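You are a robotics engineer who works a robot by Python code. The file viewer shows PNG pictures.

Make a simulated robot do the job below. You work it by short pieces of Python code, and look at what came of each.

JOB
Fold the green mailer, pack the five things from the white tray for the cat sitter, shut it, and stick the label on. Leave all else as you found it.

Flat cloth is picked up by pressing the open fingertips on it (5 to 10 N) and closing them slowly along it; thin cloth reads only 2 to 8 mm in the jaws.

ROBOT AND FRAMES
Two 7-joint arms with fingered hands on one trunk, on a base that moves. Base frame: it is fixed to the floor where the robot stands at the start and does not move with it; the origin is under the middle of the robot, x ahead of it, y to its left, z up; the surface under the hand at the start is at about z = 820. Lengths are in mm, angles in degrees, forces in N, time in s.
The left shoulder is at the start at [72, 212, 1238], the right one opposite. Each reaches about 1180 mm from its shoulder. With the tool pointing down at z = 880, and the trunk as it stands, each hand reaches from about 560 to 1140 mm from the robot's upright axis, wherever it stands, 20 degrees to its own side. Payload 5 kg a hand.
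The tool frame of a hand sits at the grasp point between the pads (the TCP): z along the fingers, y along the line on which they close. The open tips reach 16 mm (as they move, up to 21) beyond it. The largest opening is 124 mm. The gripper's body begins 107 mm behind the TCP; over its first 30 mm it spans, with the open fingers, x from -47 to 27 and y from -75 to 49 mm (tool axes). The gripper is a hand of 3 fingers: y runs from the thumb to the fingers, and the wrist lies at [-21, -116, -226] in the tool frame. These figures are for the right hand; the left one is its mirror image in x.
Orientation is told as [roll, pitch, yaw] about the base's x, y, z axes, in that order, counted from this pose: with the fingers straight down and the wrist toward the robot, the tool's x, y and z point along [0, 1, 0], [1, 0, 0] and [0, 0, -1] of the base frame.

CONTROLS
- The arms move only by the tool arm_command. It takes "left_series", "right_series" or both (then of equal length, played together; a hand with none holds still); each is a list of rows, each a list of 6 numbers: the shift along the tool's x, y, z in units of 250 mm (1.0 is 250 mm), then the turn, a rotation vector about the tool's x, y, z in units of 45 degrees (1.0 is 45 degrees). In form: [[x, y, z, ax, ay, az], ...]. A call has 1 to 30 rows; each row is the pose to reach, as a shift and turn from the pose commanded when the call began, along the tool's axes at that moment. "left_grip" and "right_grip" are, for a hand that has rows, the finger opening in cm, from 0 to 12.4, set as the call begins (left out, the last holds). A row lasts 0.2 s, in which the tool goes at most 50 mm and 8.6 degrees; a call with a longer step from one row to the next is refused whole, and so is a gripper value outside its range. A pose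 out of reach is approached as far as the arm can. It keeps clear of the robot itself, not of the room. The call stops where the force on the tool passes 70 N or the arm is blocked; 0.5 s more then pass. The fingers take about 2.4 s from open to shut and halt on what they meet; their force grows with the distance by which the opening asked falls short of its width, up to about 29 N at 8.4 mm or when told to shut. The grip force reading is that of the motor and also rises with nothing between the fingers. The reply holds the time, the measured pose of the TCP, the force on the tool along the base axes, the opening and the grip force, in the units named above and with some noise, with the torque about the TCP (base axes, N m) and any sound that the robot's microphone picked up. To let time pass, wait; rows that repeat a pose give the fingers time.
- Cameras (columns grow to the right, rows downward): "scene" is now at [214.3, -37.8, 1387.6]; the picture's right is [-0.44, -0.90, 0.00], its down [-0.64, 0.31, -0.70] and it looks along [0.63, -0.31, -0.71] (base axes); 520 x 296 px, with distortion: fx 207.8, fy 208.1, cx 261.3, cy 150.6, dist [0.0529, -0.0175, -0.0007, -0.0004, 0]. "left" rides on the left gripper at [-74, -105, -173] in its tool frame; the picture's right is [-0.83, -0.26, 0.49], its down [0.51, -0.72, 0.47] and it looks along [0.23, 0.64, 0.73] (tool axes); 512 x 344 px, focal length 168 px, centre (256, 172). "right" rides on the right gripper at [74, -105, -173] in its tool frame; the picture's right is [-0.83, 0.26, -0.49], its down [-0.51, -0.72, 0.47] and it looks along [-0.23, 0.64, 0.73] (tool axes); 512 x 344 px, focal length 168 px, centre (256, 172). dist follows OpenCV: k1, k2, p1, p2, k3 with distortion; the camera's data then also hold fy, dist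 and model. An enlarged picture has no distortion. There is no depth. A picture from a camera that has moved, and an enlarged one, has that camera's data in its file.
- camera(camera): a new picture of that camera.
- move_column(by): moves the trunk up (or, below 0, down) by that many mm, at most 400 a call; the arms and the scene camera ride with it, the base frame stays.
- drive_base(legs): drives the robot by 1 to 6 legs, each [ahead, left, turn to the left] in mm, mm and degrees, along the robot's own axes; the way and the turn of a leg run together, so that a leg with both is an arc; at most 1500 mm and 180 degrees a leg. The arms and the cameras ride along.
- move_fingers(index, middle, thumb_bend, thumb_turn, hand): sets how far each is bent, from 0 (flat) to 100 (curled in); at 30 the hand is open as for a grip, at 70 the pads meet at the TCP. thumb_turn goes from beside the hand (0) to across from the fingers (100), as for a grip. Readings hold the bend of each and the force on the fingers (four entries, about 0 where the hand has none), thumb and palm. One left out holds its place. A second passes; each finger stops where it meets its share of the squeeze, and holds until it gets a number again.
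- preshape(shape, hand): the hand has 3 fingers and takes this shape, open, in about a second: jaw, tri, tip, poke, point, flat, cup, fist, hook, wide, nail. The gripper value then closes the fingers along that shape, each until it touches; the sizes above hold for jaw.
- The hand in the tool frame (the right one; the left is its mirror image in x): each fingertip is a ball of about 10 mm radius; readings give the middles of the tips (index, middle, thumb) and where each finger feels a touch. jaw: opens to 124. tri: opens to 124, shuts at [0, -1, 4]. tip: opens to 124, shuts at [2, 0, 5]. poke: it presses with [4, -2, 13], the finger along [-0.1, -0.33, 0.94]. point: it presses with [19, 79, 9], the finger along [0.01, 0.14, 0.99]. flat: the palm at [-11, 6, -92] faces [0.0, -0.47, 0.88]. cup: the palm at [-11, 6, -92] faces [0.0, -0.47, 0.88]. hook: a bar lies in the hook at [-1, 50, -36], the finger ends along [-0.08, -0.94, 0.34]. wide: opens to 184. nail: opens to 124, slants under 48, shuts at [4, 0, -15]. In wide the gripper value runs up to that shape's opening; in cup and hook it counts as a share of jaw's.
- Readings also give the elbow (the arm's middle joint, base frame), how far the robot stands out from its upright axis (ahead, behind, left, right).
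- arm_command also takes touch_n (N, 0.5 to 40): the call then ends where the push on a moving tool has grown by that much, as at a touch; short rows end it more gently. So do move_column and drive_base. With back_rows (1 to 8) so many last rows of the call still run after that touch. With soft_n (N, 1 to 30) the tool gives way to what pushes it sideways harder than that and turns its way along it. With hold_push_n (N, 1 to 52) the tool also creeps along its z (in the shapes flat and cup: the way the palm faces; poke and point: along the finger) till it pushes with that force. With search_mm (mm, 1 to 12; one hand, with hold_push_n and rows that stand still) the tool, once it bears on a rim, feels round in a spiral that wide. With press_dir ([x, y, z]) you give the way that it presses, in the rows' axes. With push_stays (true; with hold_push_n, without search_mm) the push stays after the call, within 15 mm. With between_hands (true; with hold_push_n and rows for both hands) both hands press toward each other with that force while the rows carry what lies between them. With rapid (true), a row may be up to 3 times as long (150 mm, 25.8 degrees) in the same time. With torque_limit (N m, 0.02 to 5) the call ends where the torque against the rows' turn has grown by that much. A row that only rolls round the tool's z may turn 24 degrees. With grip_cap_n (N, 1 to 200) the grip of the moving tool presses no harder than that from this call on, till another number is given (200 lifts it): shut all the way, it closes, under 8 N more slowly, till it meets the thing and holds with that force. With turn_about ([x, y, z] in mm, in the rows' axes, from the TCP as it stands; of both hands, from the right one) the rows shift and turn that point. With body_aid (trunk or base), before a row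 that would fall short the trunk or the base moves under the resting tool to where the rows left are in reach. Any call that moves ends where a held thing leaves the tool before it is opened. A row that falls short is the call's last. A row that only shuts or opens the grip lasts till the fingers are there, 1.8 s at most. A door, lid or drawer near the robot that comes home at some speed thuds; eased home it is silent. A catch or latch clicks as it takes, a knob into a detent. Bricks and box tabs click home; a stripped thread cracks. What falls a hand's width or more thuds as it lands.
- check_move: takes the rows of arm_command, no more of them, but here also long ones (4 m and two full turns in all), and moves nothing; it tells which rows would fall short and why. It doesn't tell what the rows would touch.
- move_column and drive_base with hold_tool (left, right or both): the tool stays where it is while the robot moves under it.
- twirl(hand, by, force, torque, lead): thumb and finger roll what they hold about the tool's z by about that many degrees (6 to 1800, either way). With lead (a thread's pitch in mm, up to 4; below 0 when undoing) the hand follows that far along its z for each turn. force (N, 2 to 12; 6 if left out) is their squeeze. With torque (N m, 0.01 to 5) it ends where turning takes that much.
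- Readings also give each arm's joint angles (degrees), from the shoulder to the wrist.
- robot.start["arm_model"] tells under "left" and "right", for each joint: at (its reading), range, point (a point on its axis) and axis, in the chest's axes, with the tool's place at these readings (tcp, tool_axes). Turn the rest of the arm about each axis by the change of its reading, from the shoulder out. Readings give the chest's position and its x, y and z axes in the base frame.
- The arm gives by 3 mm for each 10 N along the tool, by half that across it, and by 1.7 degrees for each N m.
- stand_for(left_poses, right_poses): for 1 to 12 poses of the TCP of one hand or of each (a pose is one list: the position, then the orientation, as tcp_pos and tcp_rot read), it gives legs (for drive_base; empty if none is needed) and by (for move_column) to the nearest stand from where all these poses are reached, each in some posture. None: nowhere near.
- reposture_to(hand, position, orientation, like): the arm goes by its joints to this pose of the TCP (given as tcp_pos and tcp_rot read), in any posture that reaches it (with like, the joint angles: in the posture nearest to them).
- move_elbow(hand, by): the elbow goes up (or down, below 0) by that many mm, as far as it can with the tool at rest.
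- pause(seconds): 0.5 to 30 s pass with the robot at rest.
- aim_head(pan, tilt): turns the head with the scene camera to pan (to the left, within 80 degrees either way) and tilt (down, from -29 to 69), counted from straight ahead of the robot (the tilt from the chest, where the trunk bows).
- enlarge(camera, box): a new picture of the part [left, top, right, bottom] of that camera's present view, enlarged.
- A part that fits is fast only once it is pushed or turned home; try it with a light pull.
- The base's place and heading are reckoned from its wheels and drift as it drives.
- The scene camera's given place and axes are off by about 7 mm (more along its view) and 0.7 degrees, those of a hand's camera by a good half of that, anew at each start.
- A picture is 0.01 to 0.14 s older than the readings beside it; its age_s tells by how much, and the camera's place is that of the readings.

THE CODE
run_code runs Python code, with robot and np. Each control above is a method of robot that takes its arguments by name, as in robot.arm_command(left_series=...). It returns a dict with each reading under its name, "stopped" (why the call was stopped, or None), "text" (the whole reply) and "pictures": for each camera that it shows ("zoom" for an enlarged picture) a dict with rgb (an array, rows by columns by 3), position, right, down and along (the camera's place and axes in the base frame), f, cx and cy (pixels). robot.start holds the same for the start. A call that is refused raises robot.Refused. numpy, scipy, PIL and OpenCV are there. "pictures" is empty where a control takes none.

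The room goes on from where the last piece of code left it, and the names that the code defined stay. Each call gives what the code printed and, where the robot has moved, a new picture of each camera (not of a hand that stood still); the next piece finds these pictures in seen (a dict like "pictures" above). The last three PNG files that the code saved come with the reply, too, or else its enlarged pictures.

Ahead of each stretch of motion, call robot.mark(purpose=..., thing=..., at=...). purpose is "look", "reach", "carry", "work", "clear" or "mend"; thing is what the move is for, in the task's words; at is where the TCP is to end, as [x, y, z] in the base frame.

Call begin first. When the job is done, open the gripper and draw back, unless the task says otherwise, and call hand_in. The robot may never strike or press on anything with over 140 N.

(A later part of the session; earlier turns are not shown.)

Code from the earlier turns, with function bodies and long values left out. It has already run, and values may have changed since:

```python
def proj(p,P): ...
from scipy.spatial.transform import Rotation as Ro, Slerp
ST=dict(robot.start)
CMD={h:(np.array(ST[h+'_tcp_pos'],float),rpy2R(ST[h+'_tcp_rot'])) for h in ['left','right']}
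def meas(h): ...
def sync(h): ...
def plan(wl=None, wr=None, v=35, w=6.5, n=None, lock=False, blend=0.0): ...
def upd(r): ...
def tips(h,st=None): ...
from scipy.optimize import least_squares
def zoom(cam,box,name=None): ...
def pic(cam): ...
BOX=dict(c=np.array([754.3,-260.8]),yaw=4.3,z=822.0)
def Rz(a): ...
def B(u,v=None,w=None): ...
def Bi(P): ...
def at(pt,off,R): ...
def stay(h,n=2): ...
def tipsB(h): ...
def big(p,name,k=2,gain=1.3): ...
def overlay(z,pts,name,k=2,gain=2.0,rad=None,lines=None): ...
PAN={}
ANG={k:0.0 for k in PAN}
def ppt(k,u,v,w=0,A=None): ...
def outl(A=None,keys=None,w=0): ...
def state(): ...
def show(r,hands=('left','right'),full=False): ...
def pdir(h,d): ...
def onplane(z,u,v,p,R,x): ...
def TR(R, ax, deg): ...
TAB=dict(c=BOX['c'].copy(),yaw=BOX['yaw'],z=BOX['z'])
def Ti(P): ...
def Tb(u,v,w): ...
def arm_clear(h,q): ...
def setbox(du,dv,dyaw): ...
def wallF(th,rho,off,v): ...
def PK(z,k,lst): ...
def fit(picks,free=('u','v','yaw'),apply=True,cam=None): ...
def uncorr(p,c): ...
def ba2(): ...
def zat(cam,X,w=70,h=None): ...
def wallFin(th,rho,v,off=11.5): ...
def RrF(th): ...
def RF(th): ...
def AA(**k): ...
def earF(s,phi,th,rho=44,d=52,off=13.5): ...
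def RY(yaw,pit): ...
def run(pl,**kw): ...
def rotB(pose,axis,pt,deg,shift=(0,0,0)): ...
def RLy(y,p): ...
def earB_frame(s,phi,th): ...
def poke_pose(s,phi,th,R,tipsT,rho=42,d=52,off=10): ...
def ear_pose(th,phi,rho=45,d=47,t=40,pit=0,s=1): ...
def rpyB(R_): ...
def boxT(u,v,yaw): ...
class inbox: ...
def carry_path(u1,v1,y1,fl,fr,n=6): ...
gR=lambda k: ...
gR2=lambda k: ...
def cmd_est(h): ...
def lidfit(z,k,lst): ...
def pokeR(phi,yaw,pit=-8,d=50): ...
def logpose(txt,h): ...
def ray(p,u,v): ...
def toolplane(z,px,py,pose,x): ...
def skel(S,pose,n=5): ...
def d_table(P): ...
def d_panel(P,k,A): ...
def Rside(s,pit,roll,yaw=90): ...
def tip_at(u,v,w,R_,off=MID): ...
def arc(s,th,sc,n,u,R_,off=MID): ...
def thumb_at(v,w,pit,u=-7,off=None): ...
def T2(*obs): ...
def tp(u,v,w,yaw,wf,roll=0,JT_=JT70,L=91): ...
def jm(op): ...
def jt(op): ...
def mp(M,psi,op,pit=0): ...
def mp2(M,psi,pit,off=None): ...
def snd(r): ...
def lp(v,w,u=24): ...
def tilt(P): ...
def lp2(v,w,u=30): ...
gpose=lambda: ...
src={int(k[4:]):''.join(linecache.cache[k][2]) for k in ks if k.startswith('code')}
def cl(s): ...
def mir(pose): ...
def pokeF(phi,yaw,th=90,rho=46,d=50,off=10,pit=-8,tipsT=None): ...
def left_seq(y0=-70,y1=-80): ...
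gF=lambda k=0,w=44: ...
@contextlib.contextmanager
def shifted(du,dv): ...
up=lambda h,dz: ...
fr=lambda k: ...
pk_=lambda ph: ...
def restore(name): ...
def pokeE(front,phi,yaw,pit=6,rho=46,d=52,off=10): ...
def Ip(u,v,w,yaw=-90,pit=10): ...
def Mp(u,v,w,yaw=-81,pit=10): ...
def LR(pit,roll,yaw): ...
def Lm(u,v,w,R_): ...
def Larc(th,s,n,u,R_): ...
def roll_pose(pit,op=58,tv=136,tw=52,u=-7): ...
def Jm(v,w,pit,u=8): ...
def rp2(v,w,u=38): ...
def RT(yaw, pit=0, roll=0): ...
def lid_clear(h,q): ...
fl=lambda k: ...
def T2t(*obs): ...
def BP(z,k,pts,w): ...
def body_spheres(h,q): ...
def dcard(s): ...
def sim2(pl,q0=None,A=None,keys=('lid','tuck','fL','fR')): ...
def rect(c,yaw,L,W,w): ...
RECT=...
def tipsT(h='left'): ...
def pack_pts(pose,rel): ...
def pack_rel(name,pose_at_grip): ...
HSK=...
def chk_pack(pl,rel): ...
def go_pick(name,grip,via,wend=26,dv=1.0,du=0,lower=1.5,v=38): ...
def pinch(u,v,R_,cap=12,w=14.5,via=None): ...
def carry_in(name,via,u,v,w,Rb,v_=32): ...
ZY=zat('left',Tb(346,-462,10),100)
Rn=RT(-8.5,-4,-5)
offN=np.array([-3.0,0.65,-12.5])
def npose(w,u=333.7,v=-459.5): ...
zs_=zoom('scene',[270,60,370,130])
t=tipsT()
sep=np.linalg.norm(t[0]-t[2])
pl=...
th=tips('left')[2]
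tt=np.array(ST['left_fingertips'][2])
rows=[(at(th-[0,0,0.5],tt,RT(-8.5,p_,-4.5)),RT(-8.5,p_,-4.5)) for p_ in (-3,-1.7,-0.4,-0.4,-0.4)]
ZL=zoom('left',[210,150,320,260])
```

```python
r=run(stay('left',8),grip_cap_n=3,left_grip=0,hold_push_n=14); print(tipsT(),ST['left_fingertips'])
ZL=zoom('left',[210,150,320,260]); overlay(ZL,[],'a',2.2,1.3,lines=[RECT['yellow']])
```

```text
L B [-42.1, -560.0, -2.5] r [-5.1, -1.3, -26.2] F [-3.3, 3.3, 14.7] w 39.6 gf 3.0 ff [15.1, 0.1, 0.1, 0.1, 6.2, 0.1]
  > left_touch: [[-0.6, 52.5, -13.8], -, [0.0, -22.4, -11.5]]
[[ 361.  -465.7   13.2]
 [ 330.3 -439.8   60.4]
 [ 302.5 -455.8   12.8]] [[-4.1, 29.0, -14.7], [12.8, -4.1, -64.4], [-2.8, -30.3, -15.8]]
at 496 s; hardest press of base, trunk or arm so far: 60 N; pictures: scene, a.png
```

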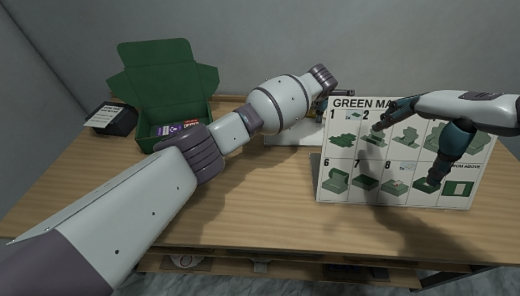

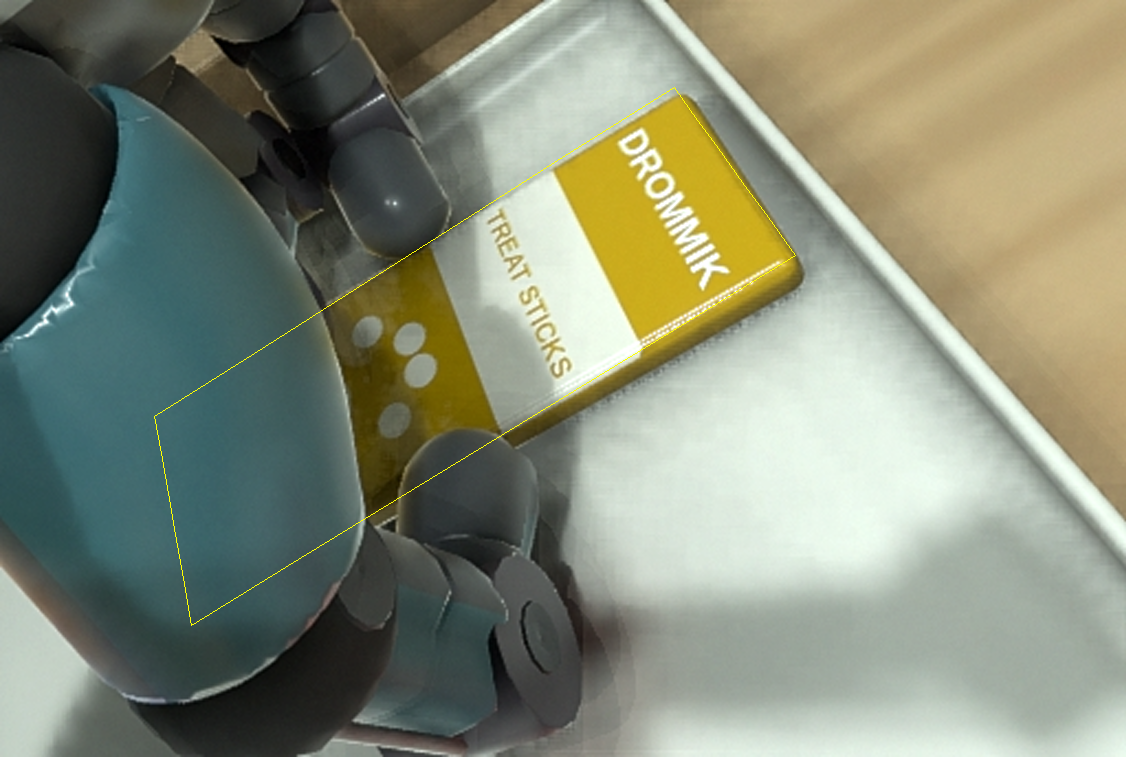

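```python
r=run(stay('left',4),grip_cap_n=8,left_grip=0,hold_push_n=12); print(tipsT(),ST['left_fingertips'])
mL=meas('left'); CMD['left']=cmd_est('left'); p0,R1=CMD['left']; PY=mL
r=run({'left':[(p0+np.array([0,0,d]),R1) for d in (4,9,16,24)]},hold=2); print(tipsT(),ST['left_fingertips'])
ZL=zoom('left',[210,150,320,260]); big(ZL,'a',2.2,1.3)
zs_=zoom('scene',[295,90,345,125]); big(zs_,'b',2.2,1.5)
```

```text
L B [-41.9, -560.0, -2.2] r [-5.1, -1.3, -26.2] F [-3.9, 1.5, 12.1] w 38.7 gf 8.2 ff [15.2, 0.0, 0.0, 0.1, 8.8, 0.1]
  > left_touch: [[-4.1, 22.1, -13.0], -, [-0.2, -22.1, -10.2]]
[[ 361.2 -465.7   13.5]
 [ 331.6 -439.    66.8]
 [ 302.7 -455.7   13.1]] [[-4.1, 29.0, -14.7], [13.1, -2.9, -70.5], [-2.8, -30.3, -15.8]]
L B [-41.9, -559.4, 13.9] r [-5.0, -0.4, -26.2] F [0.6, -0.6, -0.7] w 37.2 gf 8.2 ff [6.9, 0.1, 0.0, 0.0, 6.6, 0.0]
  > left_touch: [[1.7, 23.4, -6.0], -, [2.3, -21.8, -6.9]]
[[ 361.2 -465.4   28. ]
 [ 332.5 -438.7   83. ]
 [ 302.8 -455.2   29.7]] [[-4.3, 28.9, -13.6], [13.1, -2.9, -70.5], [-2.8, -30.3, -15.8]]
at 498 s; hardest press of base, trunk or arm so far: 60 N; pictures: scene, left, a.png, b.png
```

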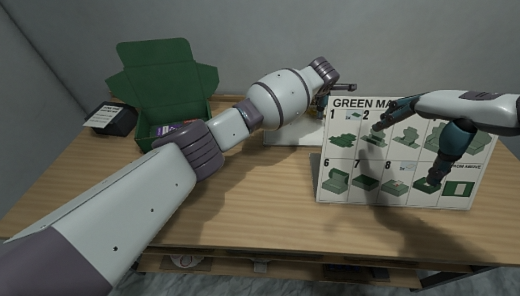

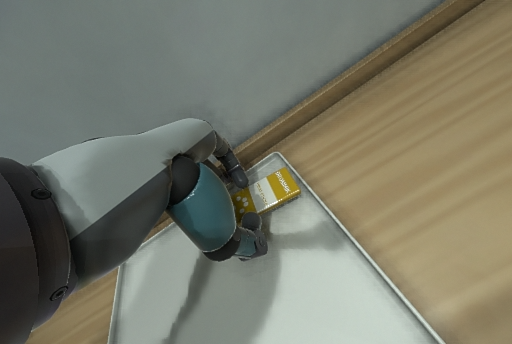

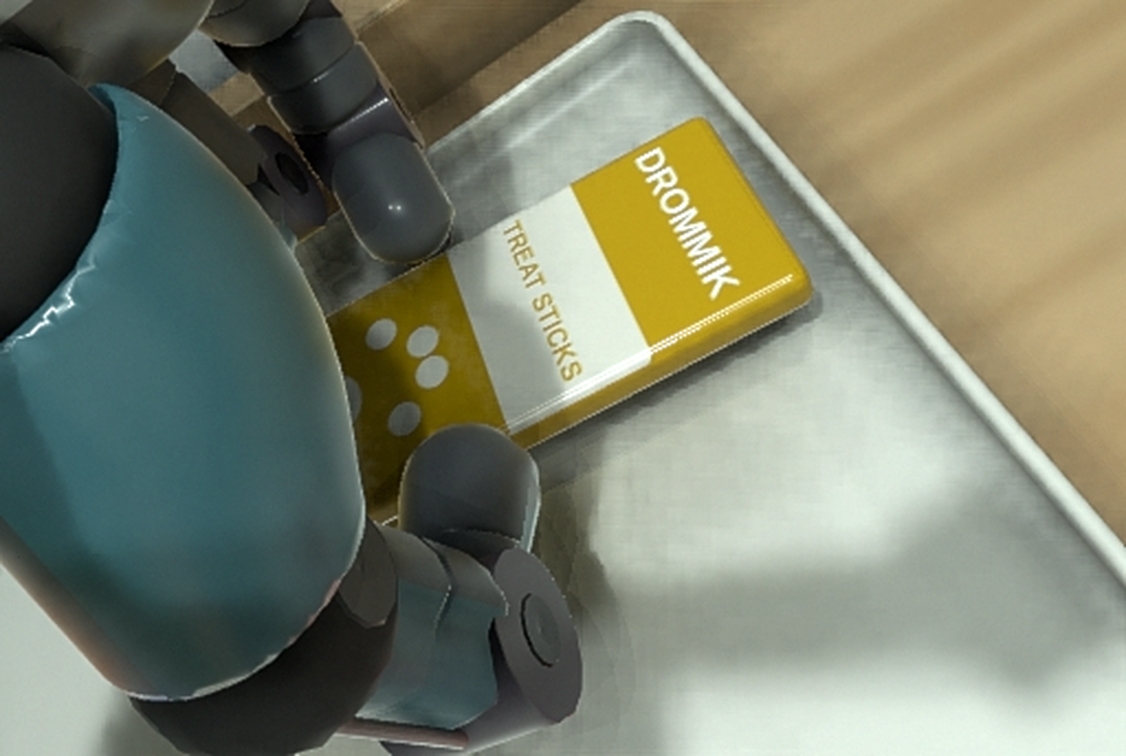

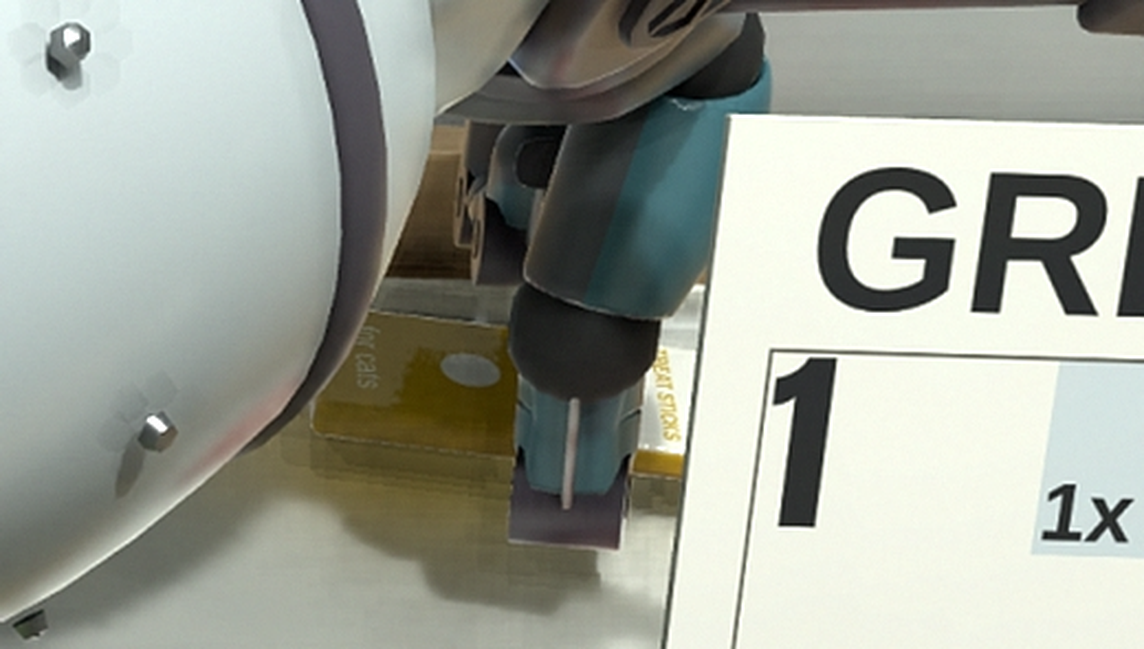

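```python
c0_=np.array([346,-462.]); a=np.radians(-2.3); Ry_=np.array([[np.cos(a),np.sin(a)],[-np.sin(a),np.cos(a)]])
loc=(BP(ZY,2.2,[(860,152),(1012,268),(698,228),(831,352),(541,305),(660,432),(418,449),(185,482),(277,617)],10.4)-c0_)@Ry_.T; print(loc.round(1).tolist())
obs=[(ZL,703,118,0),(ZL,807,281,1),(ZL,572,184,2),(ZL,650,354,3),(ZL,450,252,4),(ZL,506,424,5),(zs_,470,370,6),(zs_,315,412,8)]
def res(x):
    Q=Rz(TAB['yaw'])@Ro.from_euler('xyz',x[3:],degrees=True).as_matrix(); o=[]
    for z_,px,py,i in obs:
        uv,dd=proj(z_,Tb(*x[:3])+Q@np.r_[loc[i],0]); o+=list((uv-[px/2.2-.5,py/2.2-.5])*dd/z_['f'])
    return o
s=least_squares(res,[332,-460,25,0,0,-2]); print(s.x.round(1),np.abs(s.fun).max().round(1))
r=upd(robot.camera(camera='left')); print(ST['left_touch'],ST['left_finger forces'],r['text'][-120:])
Z2=zoom('left',[210,150,320,260]); print(np.abs(Z2['rgb'].astype(float)-ZL['rgb']).mean()); big(Z2,'a',2.2,1.3)
```

```text
[[20.2, -59.4], [-20.8, -58.9], [21.1, -32.7], [-20.1, -31.6], [21.2, -5.8], [-19.7, -5.2], [1.8, 24.4], [21.0, 58.0], [-19.8, 57.2]]
[ 332.3 -460.3   26.1    1.     5.4   -4.6] 2.5
[[1.7, 23.4, -6.0], None, [2.3, -21.8, -6.9]] [6.9, 0.1, 0.0, 0.0, 6.6, 0.0] taken
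15.140598504118216
at 498 s; hardest press of base, trunk or arm so far: 60 N; pictures: a.png
```

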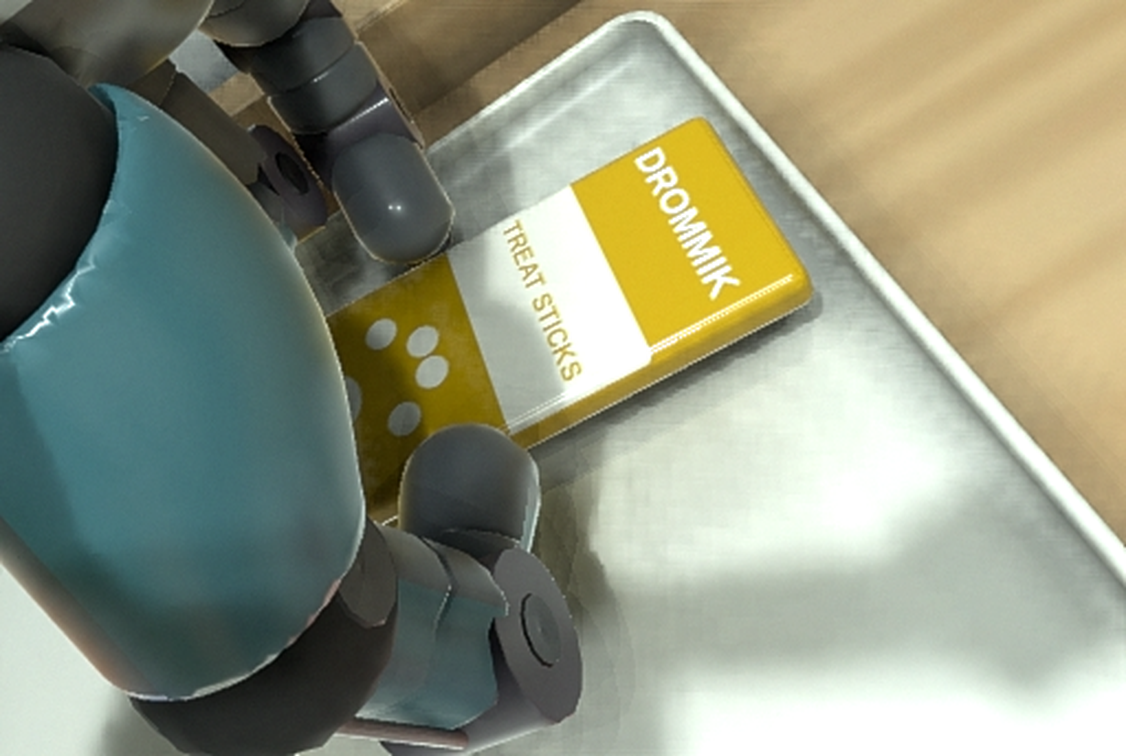

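```python
sync('left'); p0,R1=CMD['left']
P=rect((332.3,-460.3),-4.6,43,118,26)[:4]; P=np.r_[P,(P+np.roll(P,1,0))/2]; rel=(np.r_[P,P-[0,0,8]]-p0)@R1
Rb=TR(RY(-4,0),'y',-5)
wl=[(Tb(331,-435,30),RT(-8,0,-6)),(Tb(322,-370,62),RT(-5,0,-7)),(Tb(275,-240,104),RT(3,0,-7)),(B(-8,-120,112),TR(RY(-6,0),'y',-6)),(B(0,-25,108),Rb),(B(2,0,80),Rb),(B(2,0,36),Rb)]
pl=plan(wl,None,v=27,w=5,blend=2); pl['left']=[(p0+(wl[0][0]-p0)*0.3,R1)]+pl['left']+[(B(2,0,27),Rb)]
HSK0=HSK; HSK=np.array([[0,29,-14],[0,47,-22],[0,56,-48],[-5,37,-97],[0,-30,-16],[0,-50,-22],[0,-58,-55],[0,-47,-100]],float)
sim2(pl); d1,d2=chk_pack(pl,rel)
if d1>10 and d2>18:
    robot.mark(purpose='carry',thing='yellow treat sticks, into the mailer',at=[float(x) for x in B(2,0,19)])
    r=run(pl); print(tipsB('left'),snd(r))
    if not r['stopped']:
        r=run(plan([(B(2,0,15),Rb)],None,v=3),touch_n=2.5); print(tipsB('left'))
ZL=zoom('left',[170,80,400,300]); overlay(ZL,[],'a',2.2,1.8,lines=outl(ANG,keys=['base','F']))
```

```text
left n 26 q [ 71.  55. -49. 101.  39. -69.  56.] card 30 lid 45 wall 235 table 94 q6max 82 err 0.1
pack-walls 33.7 finger axes-walls 24.4
L B [4.1, -0.7, 30.4] r [-4.7, -0.1, -4.0] F [0.6, 0.0, -0.8] w 36.6 gf 3.4 ff [2.7, 0.0, 0.1, 0.1, 2.5, 0.1]
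  > left_touch: [[1.3, 23.3, -6.5], -, [0.1, -22.0, -7.6]]
[[ 32.   -5.3  44.8]
 [  0.9  17.7  96.1]
 [-26.3  -0.1  46.3]] []
STOPPED: stopped in row 5 (left hand): the force on the tool changed by as much as was asked; the commanded pose now lies on the row's line, as far along as the tool got
L B [4.0, -1.1, 22.8] r [-4.7, -0.2, -3.9] F [-1.0, 0.0, -0.2] w 36.6 gf 4.7 ff [4.2, 0.1, 0.0, 0.0, 3.8, 0.0]
  > left_touch: [[2.3, 21.8, -6.1], -, [1.4, -22.3, -6.1]]
[[ 33.1  -4.5  37.7]
 [  1.7  17.6  88.3]
 [-26.4  -0.5  38.7]]
at 505 s; hardest press of base, trunk or arm so far: 60 N; pictures: scene, left, a.png
```

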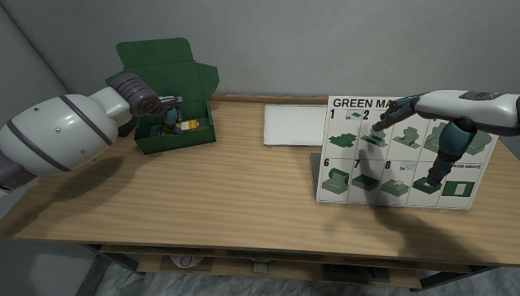

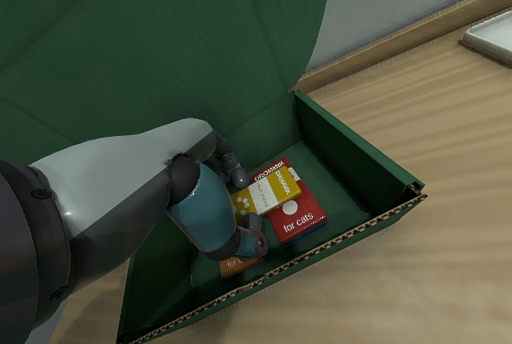

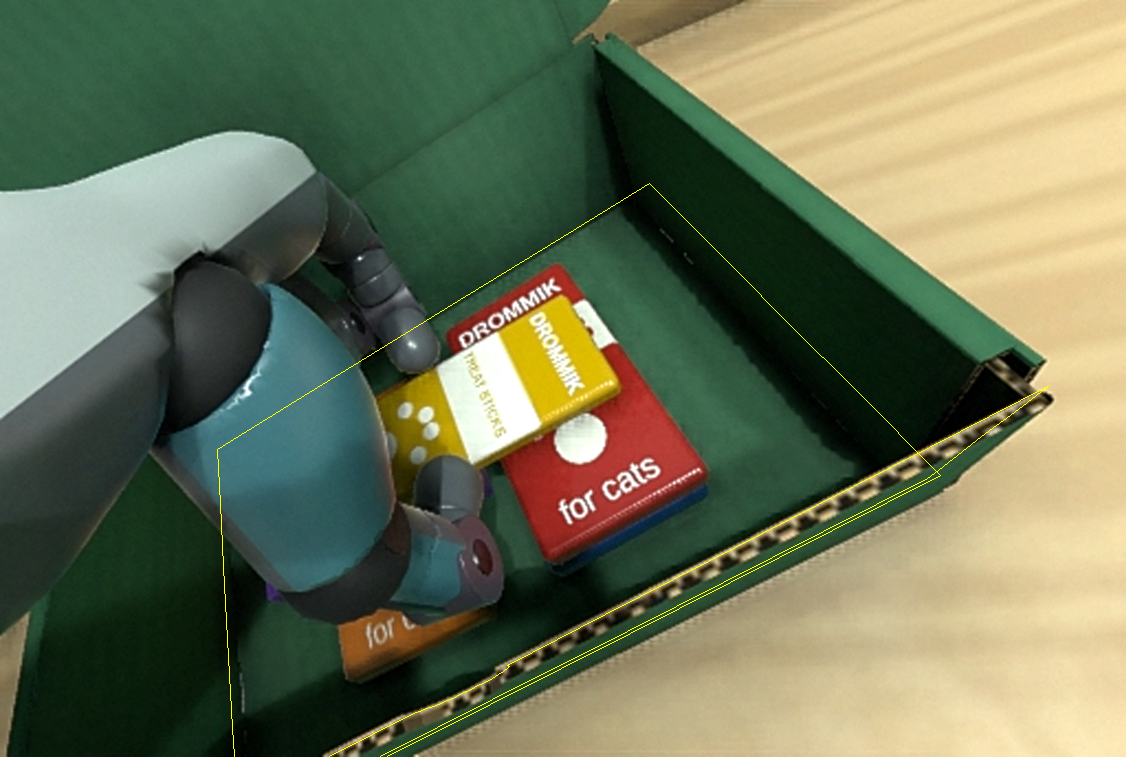

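```python
z=zoom('scene',[95,30,235,165]); overlay(z,[],'b',2.6,1.5,lines=outl(ANG))
zr_=zoom('right',[85,0,245,107]); overlay(zr_,[],'a',2.2,1.7,lines=outl(ANG))
ZW=zoom('left',[300,0,512,142]); big(ZW,'c',2,1.3)
```

```text
at 505 s; hardest press of base, trunk or arm so far: 60 N; pictures: b.png, a.png, c.png
```

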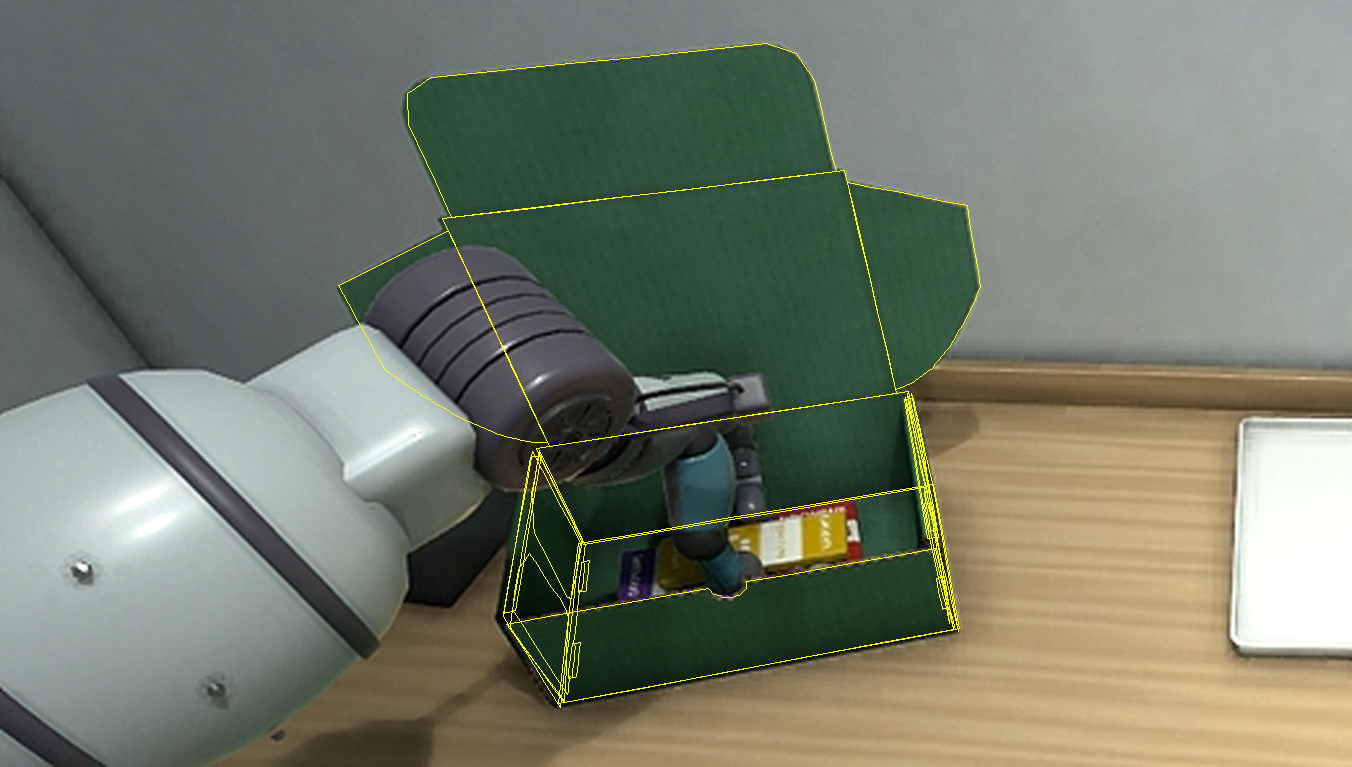

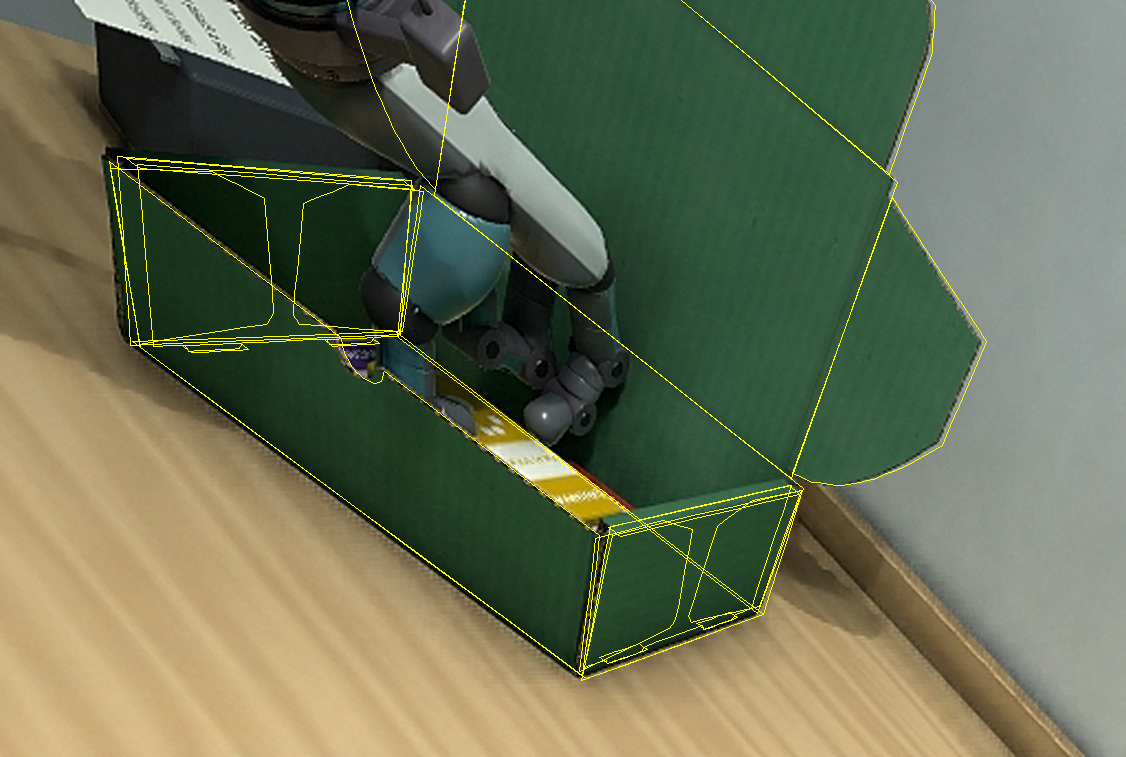

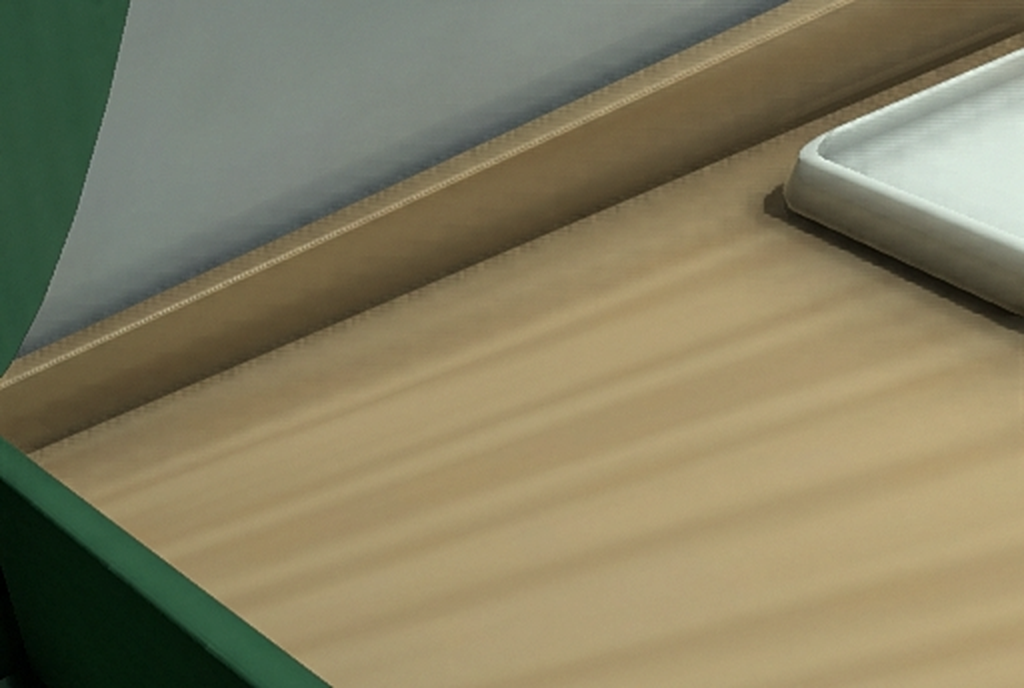

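```python
import ast
def getdef(name):
    out=None
    for k in sorted(src.keys()):
        s=src[k]
        if not isinstance(s,str):
            s=''.join(s)
        try: t=ast.parse(s)
        except Exception: continue
        for n in t.body:
            if isinstance(n,ast.FunctionDef) and n.name==name:
                out=ast.get_source_segment(s,n)
    return out
for n in ['meas','sync','dense','plan','rows_of','show','upd','run','lin','stay','pdir','at','TR','RY','RT','rotB','mir','Tm','panT','ppt','outl','AA','state','tipsB','tipsT','jm','jt','skel','d_table','d_panel','cmd_est','snd']:
    print(getdef(n)); print()
```

```text
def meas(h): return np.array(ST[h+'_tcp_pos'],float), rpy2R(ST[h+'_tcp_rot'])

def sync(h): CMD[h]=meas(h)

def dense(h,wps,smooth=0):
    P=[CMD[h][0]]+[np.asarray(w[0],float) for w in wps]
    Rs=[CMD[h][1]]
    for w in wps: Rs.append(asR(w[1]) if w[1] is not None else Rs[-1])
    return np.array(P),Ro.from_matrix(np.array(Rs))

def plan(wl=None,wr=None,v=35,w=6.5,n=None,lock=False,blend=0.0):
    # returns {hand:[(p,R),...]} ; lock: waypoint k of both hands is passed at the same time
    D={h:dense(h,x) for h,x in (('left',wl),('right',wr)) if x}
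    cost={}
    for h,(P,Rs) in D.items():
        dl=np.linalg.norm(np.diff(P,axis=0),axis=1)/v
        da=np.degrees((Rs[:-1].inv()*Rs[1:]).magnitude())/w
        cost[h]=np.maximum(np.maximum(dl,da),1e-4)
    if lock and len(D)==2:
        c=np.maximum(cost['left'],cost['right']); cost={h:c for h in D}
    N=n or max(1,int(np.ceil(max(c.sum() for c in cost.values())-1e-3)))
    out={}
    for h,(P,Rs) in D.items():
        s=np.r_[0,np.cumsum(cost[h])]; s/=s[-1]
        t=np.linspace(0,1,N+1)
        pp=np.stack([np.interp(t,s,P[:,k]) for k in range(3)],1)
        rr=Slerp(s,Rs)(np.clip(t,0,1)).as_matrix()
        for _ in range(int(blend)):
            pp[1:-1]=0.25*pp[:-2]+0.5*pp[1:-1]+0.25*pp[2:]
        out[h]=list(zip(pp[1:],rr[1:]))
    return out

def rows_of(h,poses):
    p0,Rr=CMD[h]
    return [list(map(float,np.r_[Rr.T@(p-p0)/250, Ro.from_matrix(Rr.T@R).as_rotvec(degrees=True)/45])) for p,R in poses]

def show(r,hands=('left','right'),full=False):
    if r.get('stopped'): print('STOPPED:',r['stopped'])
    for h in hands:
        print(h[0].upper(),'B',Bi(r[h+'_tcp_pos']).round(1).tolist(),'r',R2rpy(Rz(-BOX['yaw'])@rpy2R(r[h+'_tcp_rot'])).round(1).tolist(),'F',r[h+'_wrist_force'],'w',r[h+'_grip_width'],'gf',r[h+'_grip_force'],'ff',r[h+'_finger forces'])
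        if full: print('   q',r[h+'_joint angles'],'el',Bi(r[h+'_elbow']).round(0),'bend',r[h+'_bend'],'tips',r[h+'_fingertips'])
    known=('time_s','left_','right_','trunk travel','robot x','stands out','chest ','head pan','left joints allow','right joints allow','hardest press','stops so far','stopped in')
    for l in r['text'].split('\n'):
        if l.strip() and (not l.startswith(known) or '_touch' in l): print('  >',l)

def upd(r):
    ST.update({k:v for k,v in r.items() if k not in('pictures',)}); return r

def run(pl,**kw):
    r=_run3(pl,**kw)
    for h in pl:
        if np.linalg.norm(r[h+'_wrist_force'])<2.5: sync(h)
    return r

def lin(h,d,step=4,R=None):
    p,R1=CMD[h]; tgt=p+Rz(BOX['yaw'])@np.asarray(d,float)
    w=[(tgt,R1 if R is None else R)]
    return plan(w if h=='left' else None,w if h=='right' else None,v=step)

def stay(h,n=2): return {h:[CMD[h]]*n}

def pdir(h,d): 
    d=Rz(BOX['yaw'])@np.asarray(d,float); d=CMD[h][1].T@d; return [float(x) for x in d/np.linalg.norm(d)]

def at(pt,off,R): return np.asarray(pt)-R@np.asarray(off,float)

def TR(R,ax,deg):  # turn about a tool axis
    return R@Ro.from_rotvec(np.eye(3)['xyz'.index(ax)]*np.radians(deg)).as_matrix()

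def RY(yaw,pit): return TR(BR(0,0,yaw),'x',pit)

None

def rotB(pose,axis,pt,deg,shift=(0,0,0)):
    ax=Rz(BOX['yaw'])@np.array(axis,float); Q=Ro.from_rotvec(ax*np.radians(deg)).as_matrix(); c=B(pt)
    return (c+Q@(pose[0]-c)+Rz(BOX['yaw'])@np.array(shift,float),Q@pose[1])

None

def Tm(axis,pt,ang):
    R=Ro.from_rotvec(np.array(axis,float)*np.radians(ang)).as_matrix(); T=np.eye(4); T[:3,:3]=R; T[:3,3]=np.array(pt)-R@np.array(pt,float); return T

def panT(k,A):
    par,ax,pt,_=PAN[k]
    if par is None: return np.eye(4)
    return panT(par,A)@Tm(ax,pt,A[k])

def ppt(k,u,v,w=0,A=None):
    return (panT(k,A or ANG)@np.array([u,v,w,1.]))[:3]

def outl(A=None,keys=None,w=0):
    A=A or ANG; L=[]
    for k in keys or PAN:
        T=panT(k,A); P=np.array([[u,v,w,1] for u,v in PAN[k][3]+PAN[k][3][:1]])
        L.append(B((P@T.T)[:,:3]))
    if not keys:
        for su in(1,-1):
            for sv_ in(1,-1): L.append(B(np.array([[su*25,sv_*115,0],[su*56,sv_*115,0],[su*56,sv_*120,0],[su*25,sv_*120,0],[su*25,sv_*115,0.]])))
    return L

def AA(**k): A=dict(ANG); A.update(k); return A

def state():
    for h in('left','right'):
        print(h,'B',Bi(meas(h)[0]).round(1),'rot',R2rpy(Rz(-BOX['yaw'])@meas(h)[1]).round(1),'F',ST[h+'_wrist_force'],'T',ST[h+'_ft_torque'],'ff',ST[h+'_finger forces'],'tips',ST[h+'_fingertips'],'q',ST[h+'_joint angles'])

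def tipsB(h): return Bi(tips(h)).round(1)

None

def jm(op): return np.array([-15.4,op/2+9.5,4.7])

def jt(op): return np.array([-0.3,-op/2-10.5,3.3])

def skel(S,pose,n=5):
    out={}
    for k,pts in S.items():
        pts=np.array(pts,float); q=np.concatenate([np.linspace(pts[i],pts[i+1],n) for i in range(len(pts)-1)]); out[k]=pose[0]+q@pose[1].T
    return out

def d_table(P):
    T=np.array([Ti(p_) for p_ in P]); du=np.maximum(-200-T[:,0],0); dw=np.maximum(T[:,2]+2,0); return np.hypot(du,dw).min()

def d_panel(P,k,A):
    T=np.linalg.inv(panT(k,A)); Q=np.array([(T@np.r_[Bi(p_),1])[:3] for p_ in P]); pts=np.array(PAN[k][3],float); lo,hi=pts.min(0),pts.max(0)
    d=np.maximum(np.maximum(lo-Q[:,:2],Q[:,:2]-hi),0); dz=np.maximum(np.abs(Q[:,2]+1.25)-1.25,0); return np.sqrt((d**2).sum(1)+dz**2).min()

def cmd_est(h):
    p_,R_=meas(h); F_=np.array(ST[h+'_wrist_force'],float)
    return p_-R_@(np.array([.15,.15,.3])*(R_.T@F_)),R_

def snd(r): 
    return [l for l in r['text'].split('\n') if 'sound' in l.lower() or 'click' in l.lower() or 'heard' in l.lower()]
at 505 s; hardest press of base, trunk or arm so far: 60 N; pictures: none, as the robot has not moved
```

```python
for n in ['sim','sim2','body_spheres','dcard','ik','arm_clear','shifted','zoom','pic','zat','big','overlay','PK','fit','T2','T2t','BP','camR','corr','proj','ray','tri','B','Bi','BR','setbox','Tb','Ti','rect','sv','tiles']:
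    print(getdef(n)); print()
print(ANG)
```

```text
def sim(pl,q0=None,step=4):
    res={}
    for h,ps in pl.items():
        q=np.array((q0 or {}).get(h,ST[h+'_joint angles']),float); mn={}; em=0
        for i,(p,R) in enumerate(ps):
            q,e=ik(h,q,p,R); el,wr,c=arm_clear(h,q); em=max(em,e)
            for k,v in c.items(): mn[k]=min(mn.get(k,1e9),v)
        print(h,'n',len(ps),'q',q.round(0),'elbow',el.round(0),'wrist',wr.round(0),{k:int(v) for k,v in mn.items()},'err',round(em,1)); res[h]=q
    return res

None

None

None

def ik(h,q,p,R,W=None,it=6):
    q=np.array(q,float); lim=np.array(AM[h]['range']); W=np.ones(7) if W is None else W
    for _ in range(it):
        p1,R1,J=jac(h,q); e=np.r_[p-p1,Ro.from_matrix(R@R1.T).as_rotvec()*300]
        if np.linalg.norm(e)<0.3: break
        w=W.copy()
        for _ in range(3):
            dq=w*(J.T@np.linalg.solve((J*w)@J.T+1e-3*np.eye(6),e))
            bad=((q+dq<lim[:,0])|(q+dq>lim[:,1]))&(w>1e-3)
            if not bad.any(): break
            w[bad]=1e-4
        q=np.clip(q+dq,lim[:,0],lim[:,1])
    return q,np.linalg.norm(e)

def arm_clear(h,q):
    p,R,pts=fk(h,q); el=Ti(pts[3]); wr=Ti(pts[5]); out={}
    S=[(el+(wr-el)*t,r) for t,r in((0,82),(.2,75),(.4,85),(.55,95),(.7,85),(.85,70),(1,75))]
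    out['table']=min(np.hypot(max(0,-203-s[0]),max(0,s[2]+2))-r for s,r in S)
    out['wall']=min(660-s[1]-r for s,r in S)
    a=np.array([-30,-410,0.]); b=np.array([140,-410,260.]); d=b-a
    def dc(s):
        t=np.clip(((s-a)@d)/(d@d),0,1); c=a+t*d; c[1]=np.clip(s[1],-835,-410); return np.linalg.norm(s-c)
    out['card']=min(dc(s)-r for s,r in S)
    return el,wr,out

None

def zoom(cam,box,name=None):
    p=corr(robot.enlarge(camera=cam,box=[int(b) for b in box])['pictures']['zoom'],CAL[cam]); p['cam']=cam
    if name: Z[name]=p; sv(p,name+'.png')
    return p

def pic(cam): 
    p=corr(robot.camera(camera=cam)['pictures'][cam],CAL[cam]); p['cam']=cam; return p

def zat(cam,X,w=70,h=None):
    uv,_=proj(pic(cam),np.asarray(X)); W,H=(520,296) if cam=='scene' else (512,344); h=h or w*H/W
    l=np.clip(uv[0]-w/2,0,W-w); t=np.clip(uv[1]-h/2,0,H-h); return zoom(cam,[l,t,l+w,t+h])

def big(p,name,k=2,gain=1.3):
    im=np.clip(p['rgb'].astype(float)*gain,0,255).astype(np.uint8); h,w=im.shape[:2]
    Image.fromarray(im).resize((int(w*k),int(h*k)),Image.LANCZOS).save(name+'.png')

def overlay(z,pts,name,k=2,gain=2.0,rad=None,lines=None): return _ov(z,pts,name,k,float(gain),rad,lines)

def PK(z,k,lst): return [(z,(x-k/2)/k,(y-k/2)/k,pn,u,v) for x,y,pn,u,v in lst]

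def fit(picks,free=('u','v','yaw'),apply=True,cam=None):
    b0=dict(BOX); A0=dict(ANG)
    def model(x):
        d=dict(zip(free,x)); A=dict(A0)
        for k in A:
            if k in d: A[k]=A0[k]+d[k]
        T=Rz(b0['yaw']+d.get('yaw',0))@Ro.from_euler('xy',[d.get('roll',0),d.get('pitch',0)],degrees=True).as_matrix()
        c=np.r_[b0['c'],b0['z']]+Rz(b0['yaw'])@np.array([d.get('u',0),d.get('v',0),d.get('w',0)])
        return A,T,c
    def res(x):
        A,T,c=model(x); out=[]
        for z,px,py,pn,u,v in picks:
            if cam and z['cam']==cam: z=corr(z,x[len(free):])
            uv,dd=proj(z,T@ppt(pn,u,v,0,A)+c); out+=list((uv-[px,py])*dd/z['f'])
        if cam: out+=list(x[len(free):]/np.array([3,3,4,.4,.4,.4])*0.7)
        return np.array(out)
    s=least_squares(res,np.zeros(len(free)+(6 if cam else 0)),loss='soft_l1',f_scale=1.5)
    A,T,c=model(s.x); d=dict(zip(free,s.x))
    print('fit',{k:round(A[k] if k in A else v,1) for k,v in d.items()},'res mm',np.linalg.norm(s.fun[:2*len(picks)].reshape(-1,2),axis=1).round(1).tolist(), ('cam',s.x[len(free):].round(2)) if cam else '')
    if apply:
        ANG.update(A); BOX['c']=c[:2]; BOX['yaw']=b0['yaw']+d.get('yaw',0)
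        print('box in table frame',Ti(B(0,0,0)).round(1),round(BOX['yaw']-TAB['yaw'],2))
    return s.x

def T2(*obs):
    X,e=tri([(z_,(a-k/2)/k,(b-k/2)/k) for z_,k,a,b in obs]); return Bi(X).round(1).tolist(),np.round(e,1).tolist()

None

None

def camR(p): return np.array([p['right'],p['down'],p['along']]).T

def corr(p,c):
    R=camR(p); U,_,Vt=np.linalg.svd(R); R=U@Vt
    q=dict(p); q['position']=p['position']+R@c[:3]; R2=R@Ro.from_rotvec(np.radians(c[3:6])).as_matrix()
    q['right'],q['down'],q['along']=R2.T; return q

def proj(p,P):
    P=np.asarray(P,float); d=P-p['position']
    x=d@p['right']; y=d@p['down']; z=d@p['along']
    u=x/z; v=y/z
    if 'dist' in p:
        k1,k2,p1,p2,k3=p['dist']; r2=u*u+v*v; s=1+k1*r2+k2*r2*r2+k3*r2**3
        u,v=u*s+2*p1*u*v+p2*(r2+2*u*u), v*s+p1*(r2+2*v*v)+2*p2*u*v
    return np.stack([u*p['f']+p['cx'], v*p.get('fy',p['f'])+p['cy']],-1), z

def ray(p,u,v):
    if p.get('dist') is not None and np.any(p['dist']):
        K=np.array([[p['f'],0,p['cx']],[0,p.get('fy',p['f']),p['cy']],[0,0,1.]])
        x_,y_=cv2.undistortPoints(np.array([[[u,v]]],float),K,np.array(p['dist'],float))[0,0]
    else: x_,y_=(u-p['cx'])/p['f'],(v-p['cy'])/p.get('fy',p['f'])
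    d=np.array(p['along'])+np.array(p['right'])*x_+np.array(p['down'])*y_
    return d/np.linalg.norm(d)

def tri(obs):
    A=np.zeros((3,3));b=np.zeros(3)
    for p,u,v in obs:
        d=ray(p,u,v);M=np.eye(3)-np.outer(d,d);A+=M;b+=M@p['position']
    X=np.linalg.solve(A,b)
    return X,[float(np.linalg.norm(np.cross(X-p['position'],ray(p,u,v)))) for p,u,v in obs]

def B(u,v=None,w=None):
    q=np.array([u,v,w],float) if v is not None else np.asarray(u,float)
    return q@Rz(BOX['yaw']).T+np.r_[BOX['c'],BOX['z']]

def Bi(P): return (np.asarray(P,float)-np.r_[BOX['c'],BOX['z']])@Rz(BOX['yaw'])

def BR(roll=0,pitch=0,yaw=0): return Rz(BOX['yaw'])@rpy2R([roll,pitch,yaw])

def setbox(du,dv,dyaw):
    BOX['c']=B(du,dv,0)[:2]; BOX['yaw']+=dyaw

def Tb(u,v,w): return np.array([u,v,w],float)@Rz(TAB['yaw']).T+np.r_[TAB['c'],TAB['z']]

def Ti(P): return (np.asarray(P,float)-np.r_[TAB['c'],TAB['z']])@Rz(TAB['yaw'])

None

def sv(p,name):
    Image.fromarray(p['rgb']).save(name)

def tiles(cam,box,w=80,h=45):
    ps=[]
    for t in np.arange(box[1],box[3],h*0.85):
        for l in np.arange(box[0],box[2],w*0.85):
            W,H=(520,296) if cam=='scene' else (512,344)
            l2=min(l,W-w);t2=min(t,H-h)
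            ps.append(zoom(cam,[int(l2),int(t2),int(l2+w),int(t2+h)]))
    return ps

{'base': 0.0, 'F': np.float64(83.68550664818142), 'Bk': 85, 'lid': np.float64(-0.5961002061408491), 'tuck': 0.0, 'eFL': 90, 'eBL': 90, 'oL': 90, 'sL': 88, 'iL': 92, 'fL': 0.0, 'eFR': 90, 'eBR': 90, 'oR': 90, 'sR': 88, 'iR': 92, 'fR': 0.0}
at 505 s; hardest press of base, trunk or arm so far: 60 N; pictures: none, as the robot has not moved
```

```python
def getdef2(name):
    out=None
    for k in sorted(src.keys()):
        s=src[k]
        if not isinstance(s,str): s=''.join(s)
        try: t=ast.parse(s)
        except Exception: continue
        for n in ast.walk(t):
            if isinstance(n,ast.FunctionDef) and n.name==name:
                out=ast.get_source_segment(s,n)
    return out
for n in ['_run3','_run2','_run1','_run0','_ov']:
    print(n, n in globals(), getdef2(n))
hits=[]
for k in sorted(src.keys()):
    s=src[k] if isinstance(src[k],str) else ''.join(src[k])
    if 'def run(' in s: hits.append(k)
print(hits)
for k in hits:
    s=src[k] if isinstance(src[k],str) else ''.join(src[k])
    t=ast.parse(s)
    for n in t.body:
        if isinstance(n,ast.FunctionDef) and n.name=='run': print(k,ast.get_source_segment(s,n))
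for k,v in PAN.items(): print(k,v)
print(BOX,TAB)
state()
z=zoom('scene',[95,30,235,165]); overlay(z,[],'a1',k=2.6,gain=1.5,lines=outl(keys=['lid','tuck','fL','fR','F']))
big(pic('left'),'a2',2); big(pic('scene'),'a3',2)
```

```text
_run3 True None
_run2 True None
_run1 False None
_run0 False None
_ov True None
[7, 30, 54, 65]
7 def run(pl,quiet=False,hold=0,**kw):
    pl={h:list(v)+[v[-1]]*hold for h,v in pl.items()}
    N=len(next(iter(pl.values()))); r=None
    k=int(np.ceil(N/30)); cuts=np.linspace(0,N,k+1).astype(int)
    for a,b in zip(cuts[:-1],cuts[1:]):
        args={h+'_series':rows_of(h,v[a:b]) for h,v in pl.items()}
        r=upd(robot.arm_command(**args,**kw))
        for h,v in pl.items():
            if r['stopped'] or 'hold_push_n' in kw or 'soft_n' in kw: sync(h)
            else:
                CMD[h]=v[b-1]
                e=np.linalg.norm(meas(h)[0]-CMD[h][0]); ea=np.degrees(Ro.from_matrix(meas(h)[1].T@CMD[h][1]).magnitude())
                if e>6 or ea>3: print('!! off',h,round(e,1),round(ea,1)); sync(h)
        if r['stopped']: break
    if not quiet: show(r,tuple(pl.keys()))
    return r
30 def run(pl,quiet=False,hold=0,**kw):
    r=_run(pl,quiet=True,hold=hold,**kw); LOG.append(r['text'])
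    if not quiet: show(r,tuple(pl.keys()))
    elif r['stopped']: print('STOPPED:',r['stopped'])
    return r
54 def run(pl,quiet=False,hold=0,goon=False,**kw):
    r=_run2(pl,quiet=quiet,hold=hold,**kw)
    if goon and r['stopped'] and 'held thing left' in r['stopped']:
        h0=next(iter(pl)); 
        d=sum(np.array([np.linalg.norm(p-CMD[h][0]) for p,_ in pl[h]]) for h in pl); i=int(np.argmin(d))+1
        if i<len(pl[h0]): r=_run2({h:v[i:] for h,v in pl.items()},quiet=quiet,hold=hold,**kw)
    return r
65 def run(pl,**kw):
    r=_run3(pl,**kw)
    for h in pl:
        if np.linalg.norm(r[h+'_wrist_force'])<2.5: sync(h)
    return r
base (None, None, None, [(-77, -124), (-77, 124), (77, 124), (77, -124)])
F ('base', (0, 1, 0), (-77, 0, -1.0), [(-77, 121), (-155.5, 121), (np.float64(-155.5), np.float64(10.8)), (np.float64(-150.1), np.float64(9.353074360871938)), (np.float64(-146.14692563912806), np.float64(5.400000000000001)), (np.float64(-144.7), np.float64(6.613092715395707e-16)), (np.float64(-146.14692563912806), np.float64(-5.399999999999998)), (np.float64(-150.1), np.float64(-9.353074360871936)), (np.float64(-155.5), np.float64(-10.8)), (-155.5, -121), (-77, -121)])
Bk ('base', (0, -1, 0), (77, 0, -1.0), [(77, 121), (155.5, 121), (155.5, -121), (77, -121)])
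lid ('Bk', (0, -1, 0), (155.5, 0, -1.0), [(155.5, 113), (306, 113), (306, -113), (155.5, -113)])
tuck ('lid', (0, -1, 0), (306, 0, -1.0), [(306, 108), (357, 108), (372, 102), (378.5, 87), (378.5, -87), (372, -102), (357, -108), (306, -108)])
eFL ('F', (1, 0, 0), (0, 121, -1.0), [(-79.5, 121), (-79.5, 189), (-84, 193.5), (-137.5, 193.5), (-150, 168), (-153.5, 121)])
eBL ('Bk', (1, 0, 0), (0, 121, -1.0), [(80.5, 121), (80.5, 189), (85, 193.5), (137.5, 193.5), (150, 168), (153.5, 121)])
oL ('base', (1, 0, 0), (0, 124, -1.0), [(-79, 124), (-79, 203), (79, 203), (79, 124)])
sL ('oL', (1, 0, 0), (0, 203, -1.0), [(-74.5, 203), (-74.5, 209.5), (74.5, 209.5), (74.5, 203)])
iL ('sL', (1, 0, 0), (0, 209.5, -1.0), [(-74.5, 209.5), (-72, 286.5), (-56, 286.5), (-54, 289.5), (-27, 289.5), (-25, 286.5), (25, 286.5), (27, 289.5), (54, 289.5), (56, 286.5), (72, 286.5), (74.5, 209.5)])
fL ('lid', (1, 0, 0), (0, 113, -1.0), [(158.5, 113), (161, 124), (170, 140), (184, 155), (202, 169), (222, 182), (276, 182), (299, 113)])
eFR ('F', (-1, 0, 0), (0, -121, -1.0), [(-79.5, -121), (-79.5, -189), (-84, -193.5), (-137.5, -193.5), (-150, -168), (-153.5, -121)])
eBR ('Bk', (-1, 0, 0), (0, -121, -1.0), [(80.5, -121), (80.5, -189), (85, -193.5), (137.5, -193.5), (150, -168), (153.5, -121)])
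oR ('base', (-1, 0, 0), (0, -124, -1.0), [(-79, -124), (-79, -203), (79, -203), (79, -124)])
sR ('oR', (-1, 0, 0), (0, -203, -1.0), [(-74.5, -203), (-74.5, -209.5), (74.5, -209.5), (74.5, -203)])
iR ('sR', (-1, 0, 0), (0, -209.5, -1.0), [(-74.5, -209.5), (-72, -286.5), (-56, -286.5), (-54, -289.5), (-27, -289.5), (-25, -286.5), (25, -286.5), (27, -289.5), (54, -289.5), (56, -286.5), (72, -286.5), (74.5, -209.5)])
fR ('lid', (-1, 0, 0), (0, -113, -1.0), [(158.5, -113), (161, -124), (170, -140), (184, -155), (202, -169), (222, -182), (276, -182), (299, -113)])
{'c': array([ 952.63694271, -152.51279714]), 'yaw': np.float64(22.4772244121899), 'z': 822.0} {'c': array([ 759.01075055, -255.43168283]), 'yaw': 4.6, 'z': 822.0}
left B [ 4.  -1.1 22.8] rot [-4.7 -0.2 -3.9] F [-1.0, 0.0, -0.2] T [0.0, -0.01, 0.01] ff [4.2, 0.1, 0.0, 0.0, 3.8, 0.0] tips [[-2.6, 29.4, -14.6], [13.1, -3.3, -66.8], [-2.8, -30.3, -15.8]] q [71.0, 54.9, -49.1, 101.3, 38.9, -68.9, 56.2]
right B [-448.2 -503.7  236.5] rot [ 0.  -7.5  7.2] F [-0.4, -0.1, 0.1] T [0.0, 0.01, -0.01] ff [0.0, 0.0, 0.0, 0.1, 0.0, 0.1] tips [[9.0, 69.8, 4.1], [-15.5, 70.3, 4.9], [-0.3, -72.8, 2.3]] q [42.9, 86.7, -10.0, 142.7, 69.8, -57.1, 33.6]
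at 505 s; hardest press of base, trunk or arm so far: 60 N; pictures: a1.png, a2.png, a3.png
```

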